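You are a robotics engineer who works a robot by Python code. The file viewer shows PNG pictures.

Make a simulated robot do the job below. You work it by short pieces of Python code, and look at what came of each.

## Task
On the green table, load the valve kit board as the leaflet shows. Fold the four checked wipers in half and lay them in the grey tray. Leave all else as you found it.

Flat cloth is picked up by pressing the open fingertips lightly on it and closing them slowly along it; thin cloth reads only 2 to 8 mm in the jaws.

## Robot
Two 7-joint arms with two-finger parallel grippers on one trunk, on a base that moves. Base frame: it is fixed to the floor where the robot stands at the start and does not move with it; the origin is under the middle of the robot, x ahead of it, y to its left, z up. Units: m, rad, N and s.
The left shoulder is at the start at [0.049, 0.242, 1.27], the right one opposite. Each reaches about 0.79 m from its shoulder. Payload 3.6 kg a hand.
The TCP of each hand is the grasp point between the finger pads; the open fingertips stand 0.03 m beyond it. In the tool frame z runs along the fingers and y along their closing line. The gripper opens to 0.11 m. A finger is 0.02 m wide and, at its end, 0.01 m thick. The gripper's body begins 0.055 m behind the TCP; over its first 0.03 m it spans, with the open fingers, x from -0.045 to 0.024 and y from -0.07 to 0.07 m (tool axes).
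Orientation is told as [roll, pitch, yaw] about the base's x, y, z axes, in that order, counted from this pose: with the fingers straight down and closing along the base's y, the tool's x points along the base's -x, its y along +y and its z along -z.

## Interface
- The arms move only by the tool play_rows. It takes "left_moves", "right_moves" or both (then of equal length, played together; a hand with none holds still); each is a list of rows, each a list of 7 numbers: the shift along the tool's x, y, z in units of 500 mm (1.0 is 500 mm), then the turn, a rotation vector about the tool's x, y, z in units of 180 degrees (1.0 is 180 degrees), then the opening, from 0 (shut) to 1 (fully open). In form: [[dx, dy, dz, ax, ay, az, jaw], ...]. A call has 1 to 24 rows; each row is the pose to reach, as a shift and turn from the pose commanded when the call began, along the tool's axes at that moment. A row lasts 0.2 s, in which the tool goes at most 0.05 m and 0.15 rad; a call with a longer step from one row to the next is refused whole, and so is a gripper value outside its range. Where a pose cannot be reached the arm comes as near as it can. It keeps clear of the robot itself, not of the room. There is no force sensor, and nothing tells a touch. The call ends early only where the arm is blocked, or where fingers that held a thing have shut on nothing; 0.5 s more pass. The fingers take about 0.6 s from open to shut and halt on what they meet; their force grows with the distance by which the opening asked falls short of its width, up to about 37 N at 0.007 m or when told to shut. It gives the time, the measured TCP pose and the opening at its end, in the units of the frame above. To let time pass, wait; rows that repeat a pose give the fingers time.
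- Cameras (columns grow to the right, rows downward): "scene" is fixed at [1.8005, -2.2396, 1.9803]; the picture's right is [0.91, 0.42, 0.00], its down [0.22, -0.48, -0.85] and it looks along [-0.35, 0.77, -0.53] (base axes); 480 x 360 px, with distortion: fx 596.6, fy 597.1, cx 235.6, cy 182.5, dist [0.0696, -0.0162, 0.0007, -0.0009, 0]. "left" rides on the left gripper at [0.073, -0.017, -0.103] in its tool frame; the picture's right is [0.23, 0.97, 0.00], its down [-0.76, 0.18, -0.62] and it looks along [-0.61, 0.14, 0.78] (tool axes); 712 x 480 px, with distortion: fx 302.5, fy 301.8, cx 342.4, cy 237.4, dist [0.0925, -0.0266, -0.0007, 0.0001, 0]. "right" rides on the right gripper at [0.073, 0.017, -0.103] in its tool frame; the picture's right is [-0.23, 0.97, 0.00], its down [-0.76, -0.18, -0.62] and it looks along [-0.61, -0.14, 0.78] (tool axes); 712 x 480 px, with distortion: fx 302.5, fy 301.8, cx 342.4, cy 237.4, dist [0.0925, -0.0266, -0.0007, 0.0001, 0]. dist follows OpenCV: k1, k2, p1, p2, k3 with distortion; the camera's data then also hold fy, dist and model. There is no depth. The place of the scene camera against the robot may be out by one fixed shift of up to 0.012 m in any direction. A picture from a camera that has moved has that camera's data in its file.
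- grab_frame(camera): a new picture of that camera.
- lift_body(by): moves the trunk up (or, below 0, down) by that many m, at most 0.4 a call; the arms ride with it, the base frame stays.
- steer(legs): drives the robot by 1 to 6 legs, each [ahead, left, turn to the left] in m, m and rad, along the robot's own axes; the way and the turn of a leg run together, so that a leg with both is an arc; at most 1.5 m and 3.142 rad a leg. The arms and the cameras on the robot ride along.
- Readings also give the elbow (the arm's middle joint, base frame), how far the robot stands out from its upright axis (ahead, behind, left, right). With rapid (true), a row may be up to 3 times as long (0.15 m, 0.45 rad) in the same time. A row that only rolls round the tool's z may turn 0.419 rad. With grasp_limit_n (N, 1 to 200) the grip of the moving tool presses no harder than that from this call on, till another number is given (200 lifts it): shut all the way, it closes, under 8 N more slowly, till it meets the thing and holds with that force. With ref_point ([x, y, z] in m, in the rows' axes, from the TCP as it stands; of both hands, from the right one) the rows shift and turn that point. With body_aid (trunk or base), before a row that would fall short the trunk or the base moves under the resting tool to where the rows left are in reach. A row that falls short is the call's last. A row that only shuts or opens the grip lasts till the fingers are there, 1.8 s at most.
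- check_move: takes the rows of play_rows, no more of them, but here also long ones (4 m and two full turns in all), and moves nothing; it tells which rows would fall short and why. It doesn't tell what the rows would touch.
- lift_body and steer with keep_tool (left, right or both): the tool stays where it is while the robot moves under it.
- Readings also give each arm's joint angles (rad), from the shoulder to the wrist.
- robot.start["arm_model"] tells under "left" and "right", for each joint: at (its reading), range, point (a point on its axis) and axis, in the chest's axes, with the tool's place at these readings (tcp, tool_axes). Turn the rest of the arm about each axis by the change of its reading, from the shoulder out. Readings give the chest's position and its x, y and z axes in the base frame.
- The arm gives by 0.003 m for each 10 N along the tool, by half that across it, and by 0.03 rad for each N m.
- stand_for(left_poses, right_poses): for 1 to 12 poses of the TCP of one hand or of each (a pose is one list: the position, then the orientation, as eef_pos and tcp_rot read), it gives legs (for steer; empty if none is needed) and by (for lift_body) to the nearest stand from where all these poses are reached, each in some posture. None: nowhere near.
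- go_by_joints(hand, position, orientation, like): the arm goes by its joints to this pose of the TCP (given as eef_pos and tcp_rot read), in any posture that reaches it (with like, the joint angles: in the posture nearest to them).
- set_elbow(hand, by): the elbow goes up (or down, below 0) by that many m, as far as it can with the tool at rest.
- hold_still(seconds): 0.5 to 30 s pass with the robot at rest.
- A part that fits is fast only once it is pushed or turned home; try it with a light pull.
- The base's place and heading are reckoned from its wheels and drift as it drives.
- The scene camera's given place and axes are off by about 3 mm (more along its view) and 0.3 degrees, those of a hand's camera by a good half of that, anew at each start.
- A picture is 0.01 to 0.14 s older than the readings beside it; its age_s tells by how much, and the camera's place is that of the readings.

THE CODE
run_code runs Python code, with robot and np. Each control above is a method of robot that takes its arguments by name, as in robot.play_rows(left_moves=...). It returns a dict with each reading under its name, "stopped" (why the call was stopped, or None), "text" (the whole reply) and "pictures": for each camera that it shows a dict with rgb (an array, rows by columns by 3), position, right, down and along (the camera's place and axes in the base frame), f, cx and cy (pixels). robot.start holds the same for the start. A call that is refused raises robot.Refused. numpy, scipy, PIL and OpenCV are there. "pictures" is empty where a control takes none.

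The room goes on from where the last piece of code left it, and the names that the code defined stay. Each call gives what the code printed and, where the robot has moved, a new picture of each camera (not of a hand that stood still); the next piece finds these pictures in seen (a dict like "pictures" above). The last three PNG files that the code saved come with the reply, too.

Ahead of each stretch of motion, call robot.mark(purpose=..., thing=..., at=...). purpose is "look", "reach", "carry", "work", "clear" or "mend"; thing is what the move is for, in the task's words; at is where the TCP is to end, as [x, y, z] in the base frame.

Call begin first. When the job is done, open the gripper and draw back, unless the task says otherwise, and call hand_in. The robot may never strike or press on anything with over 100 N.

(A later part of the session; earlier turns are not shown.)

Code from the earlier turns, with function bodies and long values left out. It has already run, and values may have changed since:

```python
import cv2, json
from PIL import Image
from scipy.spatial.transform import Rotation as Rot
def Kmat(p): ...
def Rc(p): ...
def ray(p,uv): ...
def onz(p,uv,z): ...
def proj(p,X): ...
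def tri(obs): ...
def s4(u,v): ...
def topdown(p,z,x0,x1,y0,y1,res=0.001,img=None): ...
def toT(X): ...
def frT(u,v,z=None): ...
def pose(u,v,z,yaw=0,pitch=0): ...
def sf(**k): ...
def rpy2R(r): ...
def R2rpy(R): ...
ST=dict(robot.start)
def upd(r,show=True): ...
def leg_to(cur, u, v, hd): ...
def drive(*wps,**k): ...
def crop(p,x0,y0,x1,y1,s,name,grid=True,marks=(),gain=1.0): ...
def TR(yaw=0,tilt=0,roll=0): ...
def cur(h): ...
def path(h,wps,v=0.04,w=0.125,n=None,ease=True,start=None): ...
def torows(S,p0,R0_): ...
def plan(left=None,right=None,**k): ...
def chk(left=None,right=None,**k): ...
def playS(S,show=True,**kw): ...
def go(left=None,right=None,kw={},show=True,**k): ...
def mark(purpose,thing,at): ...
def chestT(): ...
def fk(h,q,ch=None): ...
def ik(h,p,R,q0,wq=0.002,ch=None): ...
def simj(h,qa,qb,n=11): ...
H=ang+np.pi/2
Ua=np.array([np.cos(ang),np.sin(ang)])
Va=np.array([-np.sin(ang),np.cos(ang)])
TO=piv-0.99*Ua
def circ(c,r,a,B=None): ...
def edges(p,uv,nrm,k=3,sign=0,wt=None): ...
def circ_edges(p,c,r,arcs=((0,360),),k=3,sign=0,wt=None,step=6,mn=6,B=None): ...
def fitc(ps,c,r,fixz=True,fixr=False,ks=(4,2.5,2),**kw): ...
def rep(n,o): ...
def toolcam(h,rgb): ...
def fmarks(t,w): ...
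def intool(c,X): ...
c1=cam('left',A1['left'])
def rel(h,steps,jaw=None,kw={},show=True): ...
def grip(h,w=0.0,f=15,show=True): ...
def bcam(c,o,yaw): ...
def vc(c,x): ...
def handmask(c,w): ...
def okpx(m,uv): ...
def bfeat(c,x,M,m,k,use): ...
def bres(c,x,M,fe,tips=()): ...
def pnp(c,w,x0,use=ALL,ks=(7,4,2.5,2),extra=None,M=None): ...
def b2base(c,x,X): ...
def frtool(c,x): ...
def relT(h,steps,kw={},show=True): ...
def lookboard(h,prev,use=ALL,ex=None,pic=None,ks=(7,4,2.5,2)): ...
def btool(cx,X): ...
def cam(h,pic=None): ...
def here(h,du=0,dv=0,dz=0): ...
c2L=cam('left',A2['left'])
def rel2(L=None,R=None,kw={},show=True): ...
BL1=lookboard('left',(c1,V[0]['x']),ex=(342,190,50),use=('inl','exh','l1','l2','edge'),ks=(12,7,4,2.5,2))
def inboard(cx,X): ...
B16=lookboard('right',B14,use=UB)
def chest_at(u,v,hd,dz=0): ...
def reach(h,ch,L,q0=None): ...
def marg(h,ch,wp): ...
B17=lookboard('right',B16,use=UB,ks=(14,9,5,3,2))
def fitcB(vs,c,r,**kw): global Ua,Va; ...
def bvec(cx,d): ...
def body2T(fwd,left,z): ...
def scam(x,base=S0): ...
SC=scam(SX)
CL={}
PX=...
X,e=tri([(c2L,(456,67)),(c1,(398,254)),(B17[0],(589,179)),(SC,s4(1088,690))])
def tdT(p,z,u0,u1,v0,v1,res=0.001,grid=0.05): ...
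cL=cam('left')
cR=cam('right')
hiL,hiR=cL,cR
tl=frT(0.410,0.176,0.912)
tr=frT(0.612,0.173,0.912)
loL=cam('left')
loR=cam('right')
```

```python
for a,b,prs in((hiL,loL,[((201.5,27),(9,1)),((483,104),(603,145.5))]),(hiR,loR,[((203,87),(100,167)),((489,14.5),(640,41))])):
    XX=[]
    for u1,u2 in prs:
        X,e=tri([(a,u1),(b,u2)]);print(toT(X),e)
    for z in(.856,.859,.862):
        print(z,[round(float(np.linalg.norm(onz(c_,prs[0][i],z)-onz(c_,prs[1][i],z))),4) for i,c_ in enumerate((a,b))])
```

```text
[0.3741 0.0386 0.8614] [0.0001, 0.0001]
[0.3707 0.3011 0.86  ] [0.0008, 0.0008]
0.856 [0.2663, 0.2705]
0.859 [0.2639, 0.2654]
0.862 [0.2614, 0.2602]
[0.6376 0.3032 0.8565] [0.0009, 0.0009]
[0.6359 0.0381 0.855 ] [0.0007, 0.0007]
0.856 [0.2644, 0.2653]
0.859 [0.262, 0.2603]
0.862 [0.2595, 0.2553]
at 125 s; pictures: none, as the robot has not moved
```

```python
def pinch(dl,dr,w0=.045,f=30):
    ws=list(np.arange(w0-.006,0.002,-.006))+[0,0]
    def seq(d): return [(d[0]*a,d[1]*a,d[2]*b,w0) for a,b in((1,.45),(1,.8),(1,.95),(1,1))]+[(d[0],d[1],d[2],float(w)) for w in ws]
    return rel2(L=seq(dl) if dl is not None else None,R=seq(dr) if dr is not None else None,kw=dict(grasp_limit_n=f))
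r=pinch((0,0,0.9123-0.8875),(0,0,0.9119-0.8835))
```

```text
t=129.3 stopped=None
 left T=[0.4104 0.1753 0.8899] rpy=[  0.4   0.1 -89.8] w=0.0022 q=[0.752, 0.309, -0.969, 1.646, 1.511, -2.232, 0.18] elb=[ 0.19 -0.01  1.04]
 right T=[0.6115 0.1725 0.8873] rpy=[ 0.1  0.  90. ] w=0.0022 q=[0.744, 0.386, -0.976, 1.696, 1.534, -2.197, 0.188] elb=[ 0.84 -0.    1.04]
 base T=[ 0.5072 -0.2509] head=1.0 chest=[ 0.5059 -0.2242  1.2709]
at 129 s; pictures: scene, right, left
```

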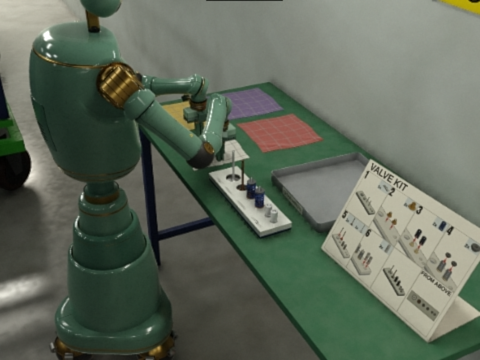

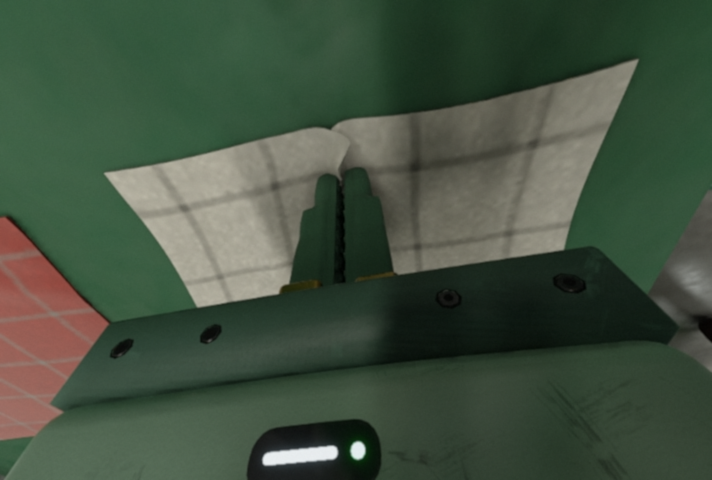

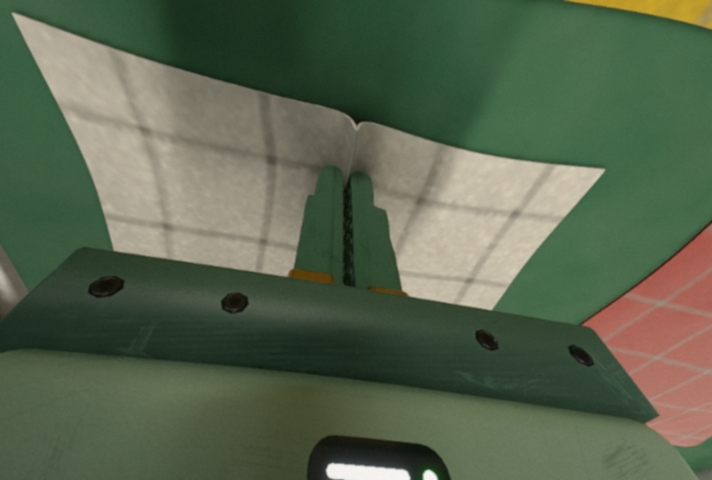

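```python
tl=frT(0.410,0.25,1.08);tr=frT(0.612,0.25,1.08)
mark('work','checked wiper',tl)
r=go(left=[(frT(0.410,0.176,0.93),TR(-90,0),None,0.018),(frT(0.410,0.178,1.02),None,None,0.028),(tl,None,None,0.03)],right=[(frT(0.612,0.173,0.927),TR(90,0),None,0.018),(frT(0.612,0.177,1.018),None,None,0.028),(tr,None,None,0.03)])
sc=robot.grab_frame(camera='scene')['pictures']['scene'];crop(sc,150,70,290,190,8,'a.png')
```

```text
t=131.8 stopped=None
 left T=[0.41   0.2514 1.077 ] rpy=[ -0.3  -0.3 -90.1] w=0.0022 q=[1.314, 0.307, -1.073, 1.487, 2.157, -2.461, 0.4] elb=[0.19 0.08 1.18]
 right T=[0.6123 0.2495 1.0772] rpy=[-0.3 -0.2 90.2] w=0.0022 q=[1.314, 0.394, -1.084, 1.566, 2.168, -2.433, 0.412] elb=[0.84 0.09 1.18]
 base T=[ 0.5073 -0.2509] head=1.0 chest=[ 0.506  -0.2228  1.271 ]
at 133 s; pictures: scene, right, left, a.png
```

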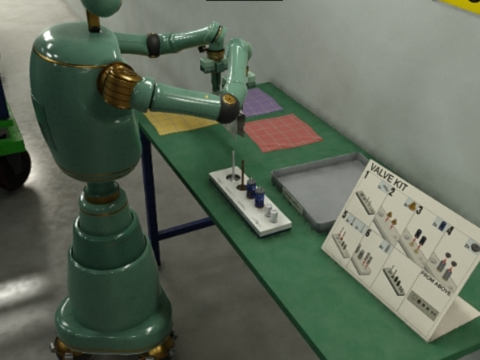

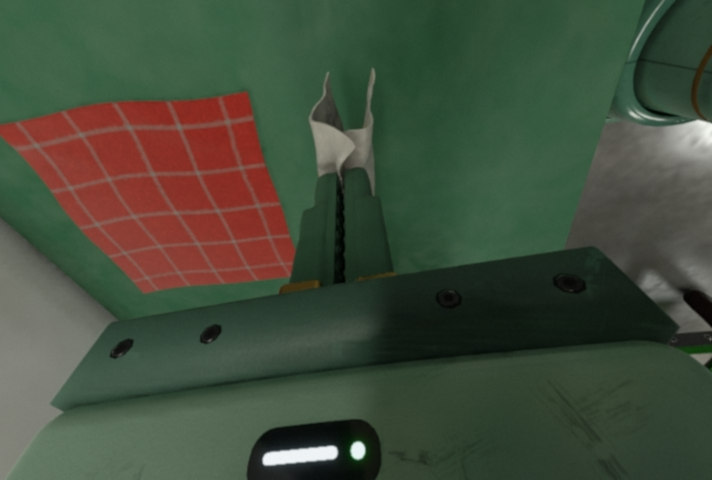

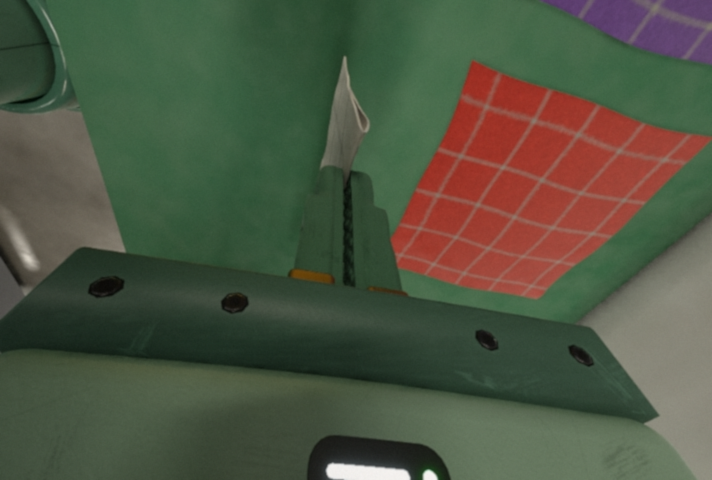

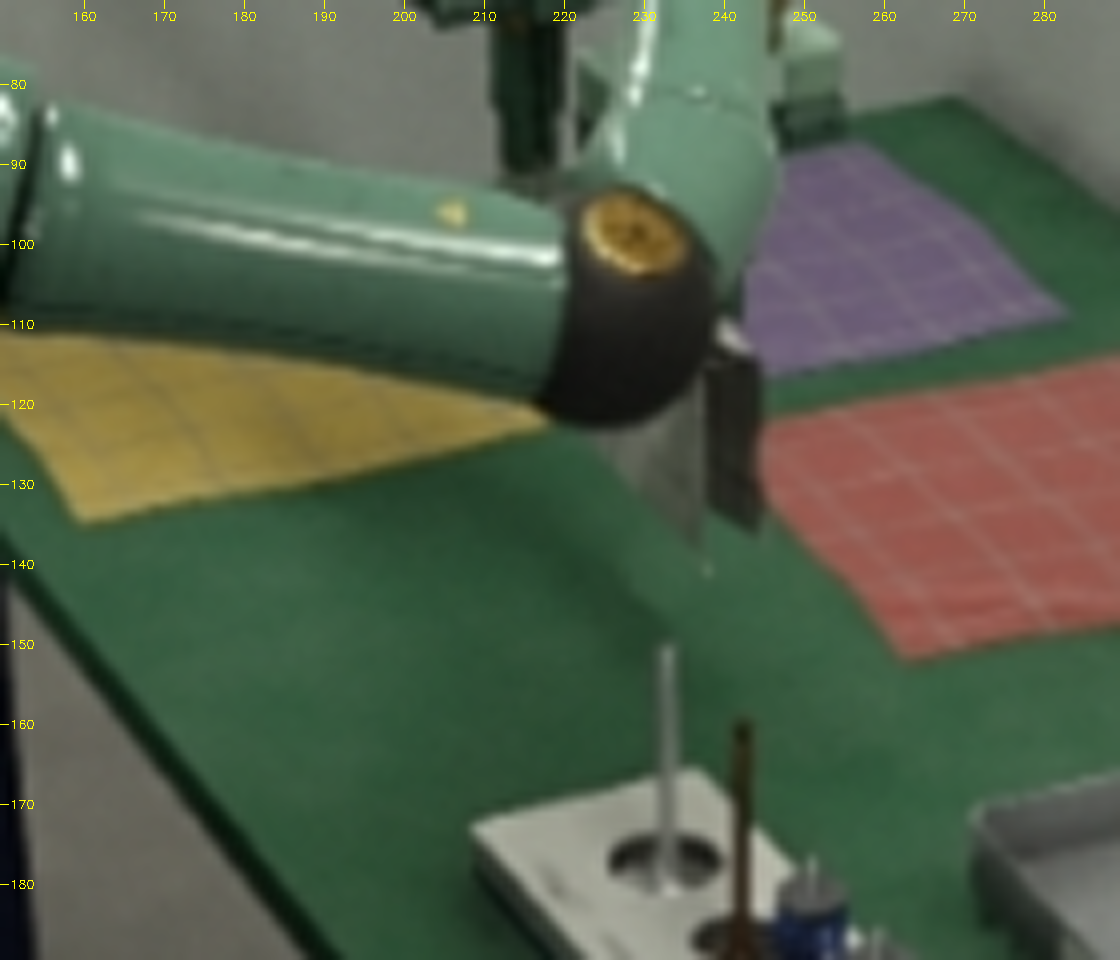

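```python
TRAY=dict(c=np.array([0.998,0.44]),yaw=-3.2,floor=0.861)
def trayP(a,b,z):
    t=np.radians(TRAY['yaw']);u,v=TRAY['c']+a*np.array([np.cos(t),np.sin(t)])+b*np.array([-np.sin(t),np.cos(t)]);return frT(u,v,z)
def pairR(h,psi,t):
    ax=np.r_[Ua*np.cos(np.radians(psi))+Va*np.sin(np.radians(psi)),0]
    return Rot.from_rotvec(ax*np.radians(t)).as_matrix()@TR((-90 if h=='left' else 90)+psi,0)
DZ={'left':0.002,'right':-0.002}
def traypose(h,b,ztip,t,a0=-0.012,sep=0.202):
    R=pairR(h,TRAY['yaw'],t);tip=trayP(a0+(-sep/2 if h=='left' else sep/2),b,ztip+DZ[h])
    return tip-R@[0,0,.03],R
def segd(P_,a,b):
    d=b-a;t=np.clip(((P_-a)@d)/(d@d),0,1);return np.linalg.norm(P_-(a+np.outer(t,d)),axis=1).min()
OBS={'leaf':np.vstack([np.linspace(frT(1.22,.221,.857),frT(1.21,.365,1.125),30),np.linspace(frT(1.21,.365,1.125),frT(1.64,.39,1.125),40)]),'valves':np.array([frT(.783,.143,.992),frT(.855,.143,.992),frT(.919,.143,.96),frT(.978,.143,.96)])}
def clear(h,q,ch=None):
    p,R,J=fk(h,q,ch);camp=p+R@[.085,-.017 if h=='left' else .017,-.103];o={}
    for n,P_ in OBS.items():
        o[n]=round(min(segd(P_,J[1],J[3])-.055,segd(P_,J[3],J[5])-.048,segd(P_,J[5],p-R[:,2]*.07)-.048,segd(P_,camp,p-R[:,2]*.13)-.025,segd(P_,p+R@[0,-.05,-.07],p+R@[0,.05,-.07])-.04),3)
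    return o,toT(J[3]).round(2)
far=[(0.06,1.02,25),(0.14,0.992,42),(0.11,0.95,42),(0.07,0.905,42),(0.035,0.876,42),(0.018,0.868,42)]
near=[(0.0,0.992,15),(-0.03,0.95,18),(-0.07,0.905,22),(-0.105,0.876,25),(-0.122,0.868,25)]
for bu,bv,bh in((0.955,-0.15,-4),):
    ch=chest_at(bu,bv,bh)
    for nm,Pth in(('far',far),('near',near)):
        for h in('left','right'):
            q=np.array(ST[h+'_joint angles'])
            for w in Pth:
                p_,R_=traypose(h,*w);q,e=ik(h,p_,R_,q,ch=ch);print(nm,h,w,q.round(2),'%.4f'%e,*clear(h,q,ch))
```

```text
far left (0.06, 1.02, 25) [ 1.33  0.27 -1.14  1.2   1.37 -1.75 -0.21] 0.0000 {'leaf': np.float64(0.288), 'valves': np.float64(0.171)} [0.68 0.21 1.18]
far left (0.14, 0.992, 42) [ 1.31  0.19 -1.26  0.93  0.96 -1.2  -0.38] 0.0000 {'leaf': np.float64(0.287), 'valves': np.float64(0.154)} [0.71 0.21 1.17]
far left (0.11, 0.95, 42) [ 1.22  0.26 -1.29  1.08  0.87 -1.21 -0.26] 0.0000 {'leaf': np.float64(0.282), 'valves': np.float64(0.137)} [0.68 0.2  1.15]
far left (0.07, 0.905, 42) [ 1.11  0.32 -1.32  1.24  0.76 -1.23 -0.12] 0.0000 {'leaf': np.float64(0.284), 'valves': np.float64(0.108)} [0.66 0.18 1.12]
far left (0.035, 0.876, 42) [ 1.02  0.36 -1.34  1.35  0.67 -1.26 -0.02] 0.0000 {'leaf': np.float64(0.286), 'valves': np.float64(0.082)} [0.65 0.17 1.1 ]
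far left (0.018, 0.868, 42) [ 0.99  0.39 -1.35  1.41  0.65 -1.29  0.02] 0.0000 {'leaf': np.float64(0.287), 'valves': np.float64(0.071)} [0.64 0.16 1.09]
far right (0.06, 1.02, 25) [ 1.35  0.23 -1.19  1.14  1.37 -1.7  -0.24] 0.0000 {'leaf': np.float64(0.042), 'valves': np.float64(0.273)} [1.26 0.18 1.19]
far right (0.14, 0.992, 42) [ 1.34  0.13 -1.31  0.85  0.98 -1.15 -0.4 ] 0.0000 {'leaf': np.float64(0.037), 'valves': np.float64(0.268)} [1.23 0.18 1.18]
far right (0.11, 0.95, 42) [ 1.24  0.2  -1.35  1.01  0.88 -1.16 -0.27] 0.0000 {'leaf': np.float64(0.032), 'valves': np.float64(0.243)} [1.25 0.17 1.15]
far right (0.07, 0.905, 42) [ 1.14  0.27 -1.38  1.18  0.76 -1.19 -0.13] 0.0000 {'leaf': np.float64(0.034), 'valves': np.float64(0.205)} [1.27 0.15 1.12]
far right (0.035, 0.876, 42) [ 1.06  0.32 -1.4   1.3   0.68 -1.22 -0.02] 0.0000 {'leaf': np.float64(0.042), 'valves': np.float64(0.171)} [1.29 0.13 1.1 ]
far right (0.018, 0.868, 42) [ 1.02  0.34 -1.4   1.36  0.65 -1.26  0.03] 0.0000 {'leaf': np.float64(0.047), 'valves': np.float64(0.156)} [1.29 0.12 1.09]
near left (0.0, 0.992, 15) [ 1.22  0.3  -1.07  1.34  1.53 -2.   -0.05] 0.0000 {'leaf': np.float64(0.282), 'valves': np.float64(0.152)} [0.67 0.2  1.15]
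near left (-0.03, 0.95, 18) [ 1.1   0.37 -1.1   1.51  1.4  -1.92  0.01] 0.0000 {'leaf': np.float64(0.281), 'valves': np.float64(0.132)} [0.65 0.18 1.12]
near left (-0.07, 0.905, 22) [ 0.96  0.44 -1.16  1.69  1.2  -1.84  0.09] 0.0000 {'leaf': np.float64(0.287), 'valves': np.float64(0.091)} [0.62 0.15 1.09]
near left (-0.105, 0.876, 25) [ 0.86  0.49 -1.21  1.81  1.05 -1.79  0.17] 0.0000 {'leaf': np.float64(0.29), 'valves': np.float64(0.054)} [0.61 0.13 1.07]
near left (-0.122, 0.868, 25) [ 0.83  0.5  -1.23  1.86  1.02 -1.8   0.2 ] 0.0000 {'leaf': np.float64(0.292), 'valves': np.float64(0.042)} [0.6  0.12 1.07]
near right (0.0, 0.992, 15) [ 1.25  0.26 -1.12  1.29  1.52 -1.94 -0.09] 0.0000 {'leaf': np.float64(0.02), 'valves': np.float64(0.227)} [1.27 0.16 1.16]
near right (-0.03, 0.95, 18) [ 1.13  0.33 -1.16  1.47  1.39 -1.87 -0.01] 0.0000 {'leaf': np.float64(0.021), 'valves': np.float64(0.181)} [1.29 0.14 1.13]
near right (-0.07, 0.905, 22) [ 1.    0.41 -1.22  1.65  1.2  -1.79  0.08] 0.0000 {'leaf': np.float64(0.026), 'valves': np.float64(0.132)} [1.31 0.11 1.1 ]
near right (-0.105, 0.876, 25) [ 0.9   0.45 -1.27  1.77  1.04 -1.75  0.16] 0.0000 {'leaf': np.float64(0.038), 'valves': np.float64(0.101)} [1.33 0.09 1.08]
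near right (-0.122, 0.868, 25) [ 0.87  0.47 -1.29  1.82  1.02 -1.77  0.2 ] 0.0000 {'leaf': np.float64(0.046), 'valves': np.float64(0.09)} [1.33 0.08 1.07]
at 133 s; pictures: none, as the robot has not moved
```

```python
mark('carry','checked wiper',frT(0.87,0.36,1.077))
r=drive((0.935,-0.155,-4))
cL=cam('left');cR=cam('right')
Image.fromarray(np.hstack([tdT(p_,.895,.75,1.3,.15,.7,.0007) for p_ in(cL,cR)])).save('a.png')
```

```text
legs [[0.107, -0.425, -0.087]]
t=136.2 stopped=None
 left T=[0.8783 0.3596 1.0768] rpy=[ -0.3  -0.2 -94.9] w=0.0022 q=[1.314, 0.307, -1.073, 1.487, 2.155, -2.459, 0.4] elb=[0.64 0.21 1.18]
 right T=[1.0799 0.3411 1.0767] rpy=[-0.3 -0.3 85.5] w=0.0022 q=[1.312, 0.394, -1.084, 1.562, 2.166, -2.433, 0.408] elb=[1.29 0.16 1.18]
 base T=[ 0.9345 -0.1517] head=-3.8 chest=[ 0.9349 -0.1211  1.271 ]
at 136 s; pictures: scene, right, left, a.png
```

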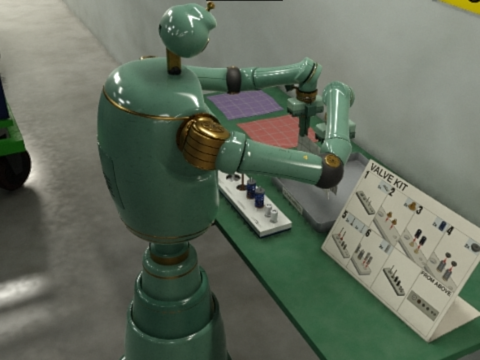

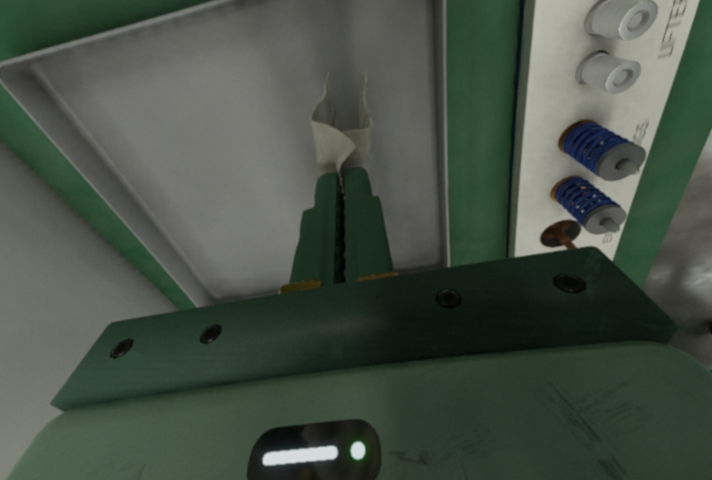

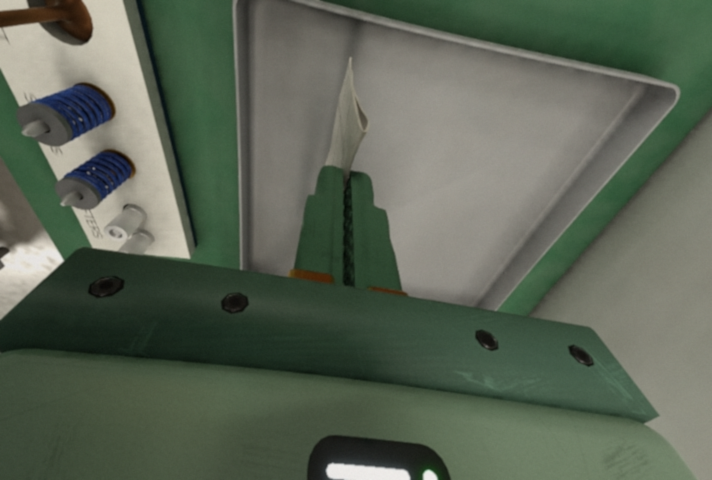

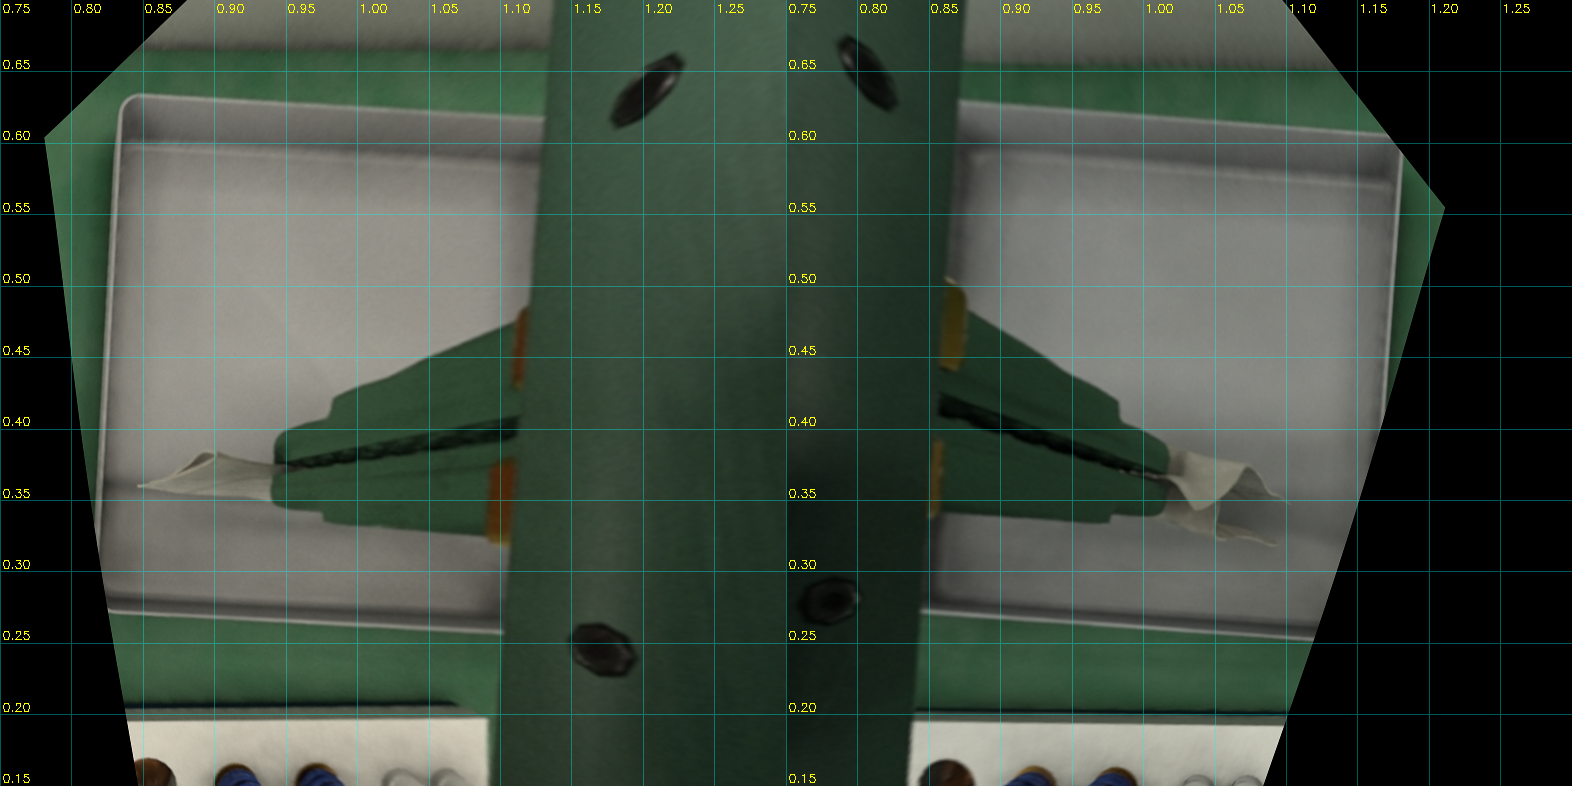

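```python
TRAY['c']=np.array([0.998,0.442])
def layW(Pth,**k): return {h:[traypose(h,*w[:3],**k)+(None,w[3]) for w in Pth] for h in('left','right')}
far=[(0.07,1.035,26,.04),(0.14,1.0,41,.025),(0.13,0.972,42,.014),(0.105,0.942,41,.02),(0.07,0.905,38,.02),(0.04,0.882,35,.018),(0.024,0.876,35,.012)]
W=layW(far)
r=chk(**W)
if 'every row is in reach' in r['text']:
    mark('carry','checked wiper',W['left'][-1][0])
    r=go(**W)
    cL=cam('left');cR=cam('right')
    Image.fromarray(np.hstack([tdT(p_,.863,.78,1.22,.3,.7,.0005) for p_ in(cL,cR)])).save('a.png')
```

```text
18 rows: every row is in reach
t=140.9 stopped=None
 left T=[0.8848 0.4551 0.9029] rpy=[ 35.   -0.3 -93. ] w=0.0022 q=[0.92, 0.243, -1.082, 1.293, 0.744, -1.431, -0.199] elb=[0.66 0.16 1.07]
 right T=[1.0868 0.4439 0.8987] rpy=[-35.2   0.2  86.9] w=0.0022 q=[0.88, 0.295, -1.023, 1.319, 0.735, -1.396, -0.297] elb=[1.26 0.11 1.07]
 base T=[ 0.9341 -0.1518] head=-3.8 chest=[ 0.9342 -0.1208  1.2712]
at 141 s; pictures: scene, right, left, a.png
```

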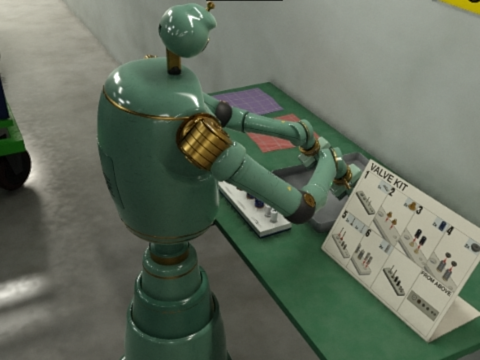

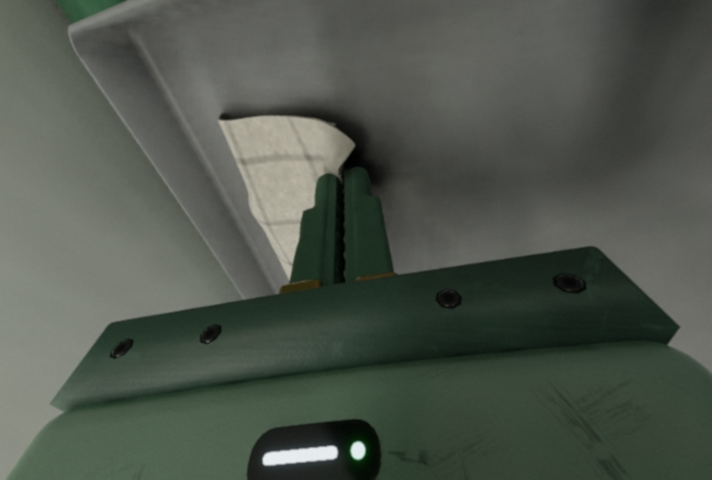

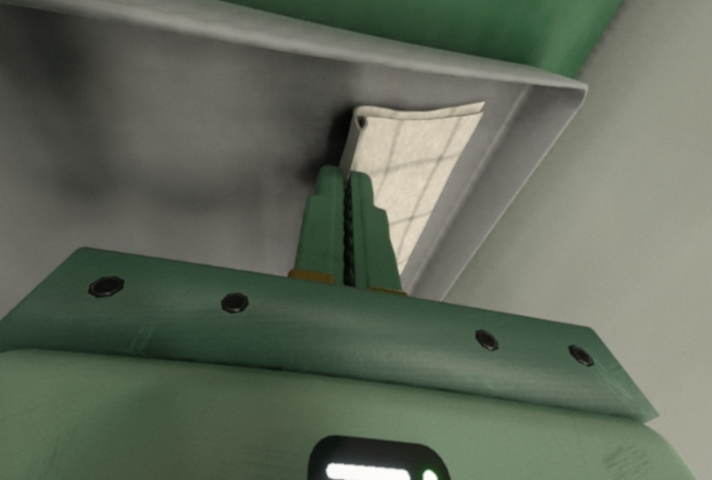

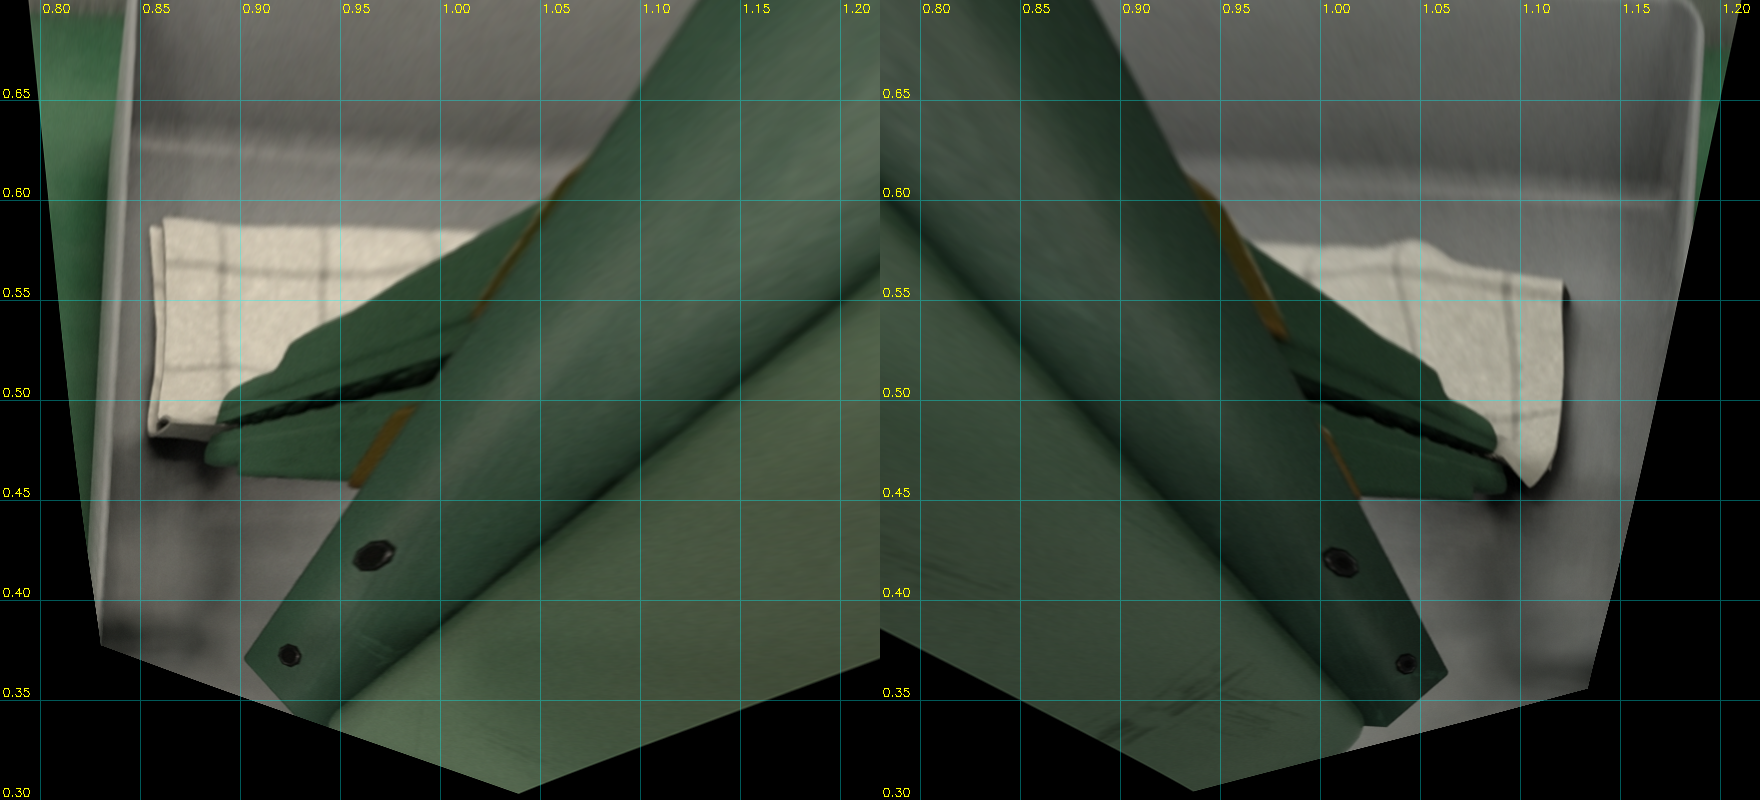

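```python
def release_and_rise(endL,endR,w_open=.024,w_end=.045):
    hd=np.degrees(ST['robot x, y, heading'][2]-H)
    mark('clear','checked wiper',endL)
    rel2(L=[(0,0,0,.012),(0,0,0,w_open)],R=[(0,0,0,.012),(0,0,0,w_open)],show=False)
    W={}
    for h,e in(('left',endL),('right',endR)):
        p,R=cur(h);back=p-R[:,2]*.035+[0,0,.004]
        W[h]=[(back,R,None,.014),((back+e)/2+[0,0,.02],pairR(h,hd,14),w_end,.035),(e,pairR(h,hd,0),None)]
    return go(**W)
r=release_and_rise(body2T(.454,.177,1.08),body2T(.454,-.027,1.08))
cL=cam('left');cR=cam('right')
Image.fromarray(np.hstack([tdT(p_,.864,.78,1.22,.3,.7,.0005) for p_ in(cL,cR)])).save('a.png')
```

```text
t=145.0 stopped=None
 left T=[0.7891 0.3125 1.0797] rpy=[  0.1   0.1 -93.7] w=0.0450 q=[1.264, 0.627, -1.058, 1.848, 2.286, -2.468, 0.49] elb=[0.55 0.18 1.18]
 right T=[0.9916 0.3    1.0807] rpy=[ 0.1 -0.1 86.1] w=0.0454 q=[1.353, 0.229, -1.176, 1.62, 2.21, -2.428, 0.646] elb=[1.24 0.18 1.19]
 base T=[ 0.9341 -0.1518] head=-3.8 chest=[ 0.9339 -0.1209  1.2702]
at 145 s; pictures: scene, right, left, a.png
```

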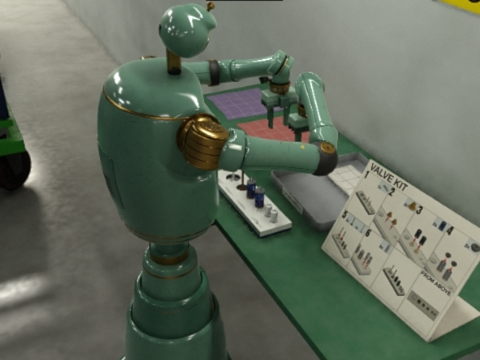

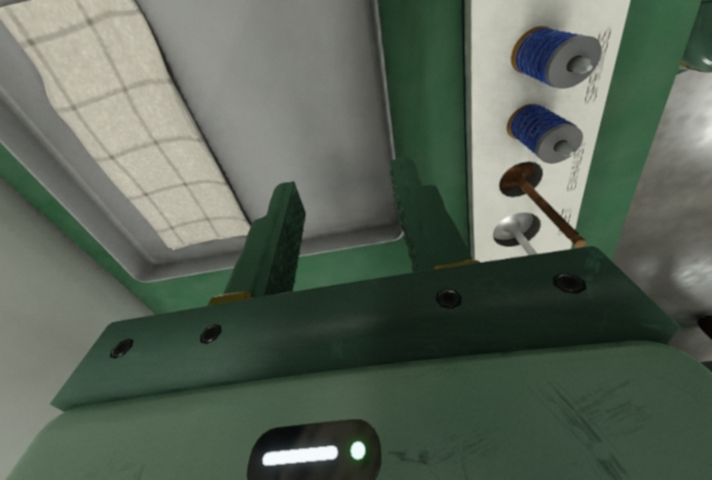

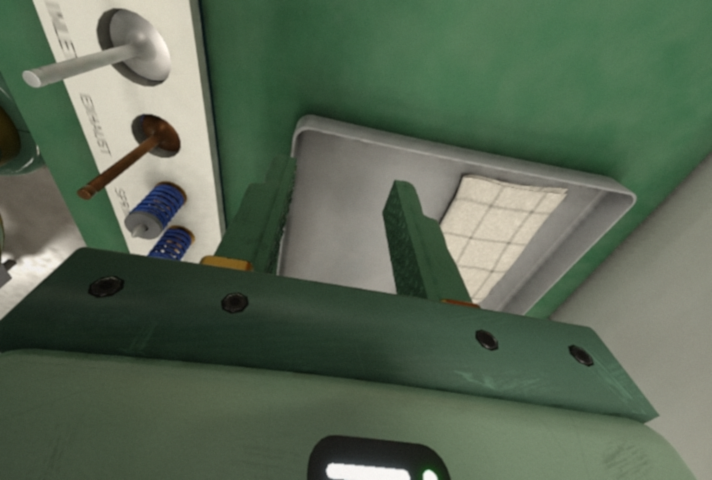

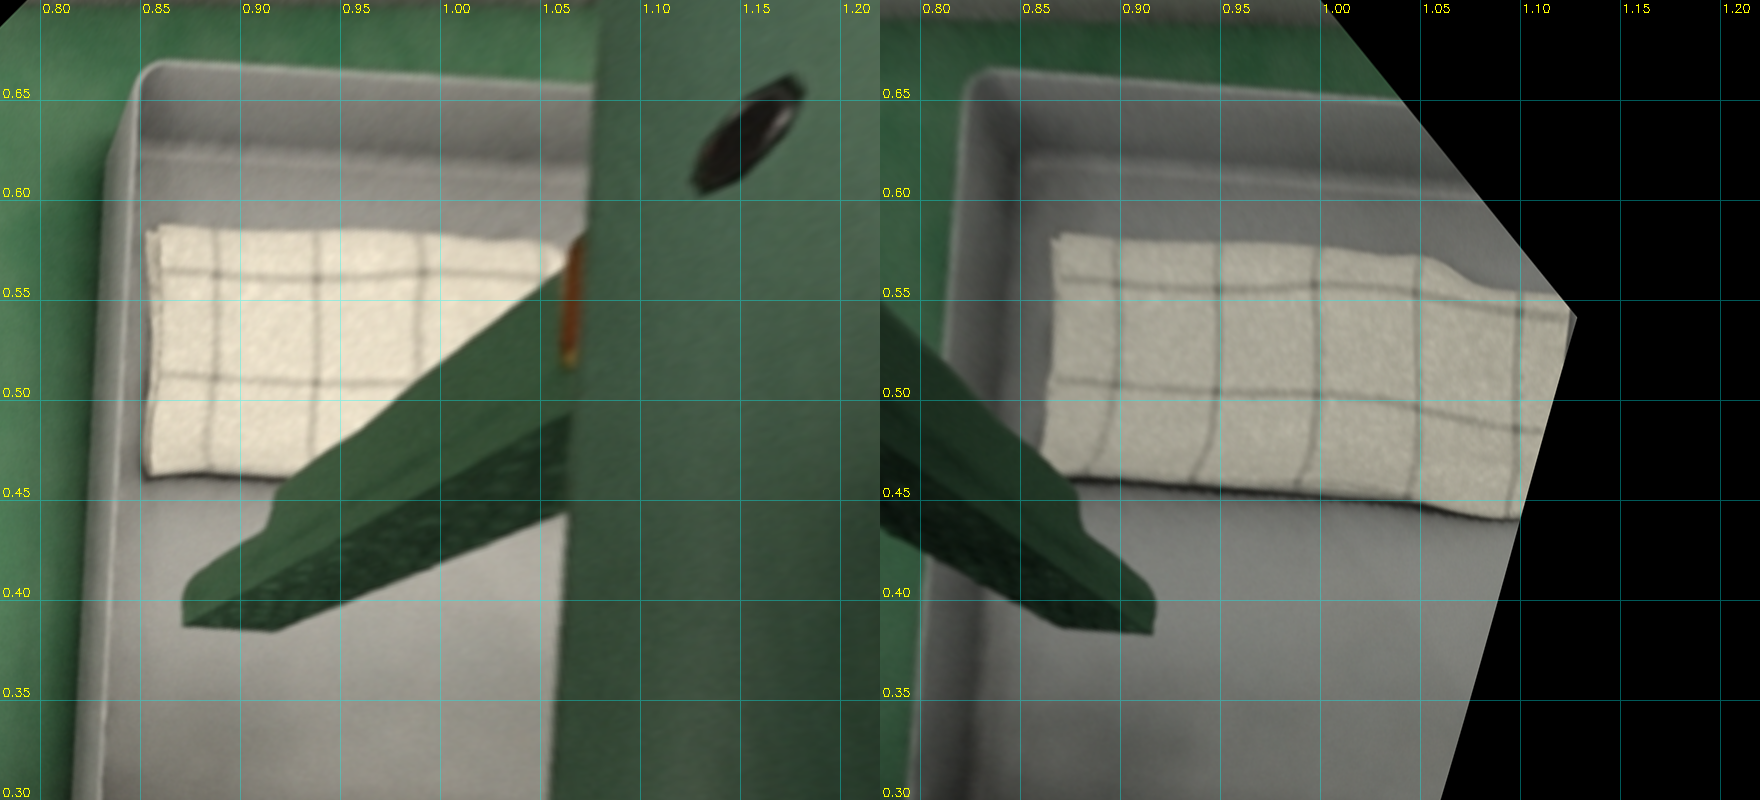

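```python
cRw=cR
mark('reach','checked wiper',frT(0.093,0.174,1.08))
r=drive((0.275,-0.285,0))
hiL=cam('left');hiR=cam('right')
Image.fromarray(np.hstack([tdT(p_,z_,.0,.42,-.02,.42,.0005) for p_,z_ in((hiL,.861),(hiR,.857))])).save('a.png')
sc=robot.grab_frame(camera='scene')['pictures']['scene'];crop(sc,260,140,390,240,10,'b.png')
crop(cRw,0,0,180,150,7,'c.png')
```

```text
legs [[-0.155, 0.654, 0.066]]
t=150.2 stopped=None
 left T=[0.1011 0.1683 1.0805] rpy=[  0.1   0.1 -90. ] w=0.0450 q=[1.265, 0.627, -1.058, 1.847, 2.288, -2.468, 0.489] elb=[-0.13  0.02  1.18]
 right T=[0.304  0.168  1.0807] rpy=[ 0.1 -0.1 89.7] w=0.0454 q=[1.353, 0.229, -1.176, 1.62, 2.21, -2.428, 0.644] elb=[0.56 0.06 1.19]
 base T=[ 0.2745 -0.2867] head=-0.4 chest=[ 0.2734 -0.2555  1.2704]
at 150 s; pictures: scene, right, left, a.png, b.png, c.png
```

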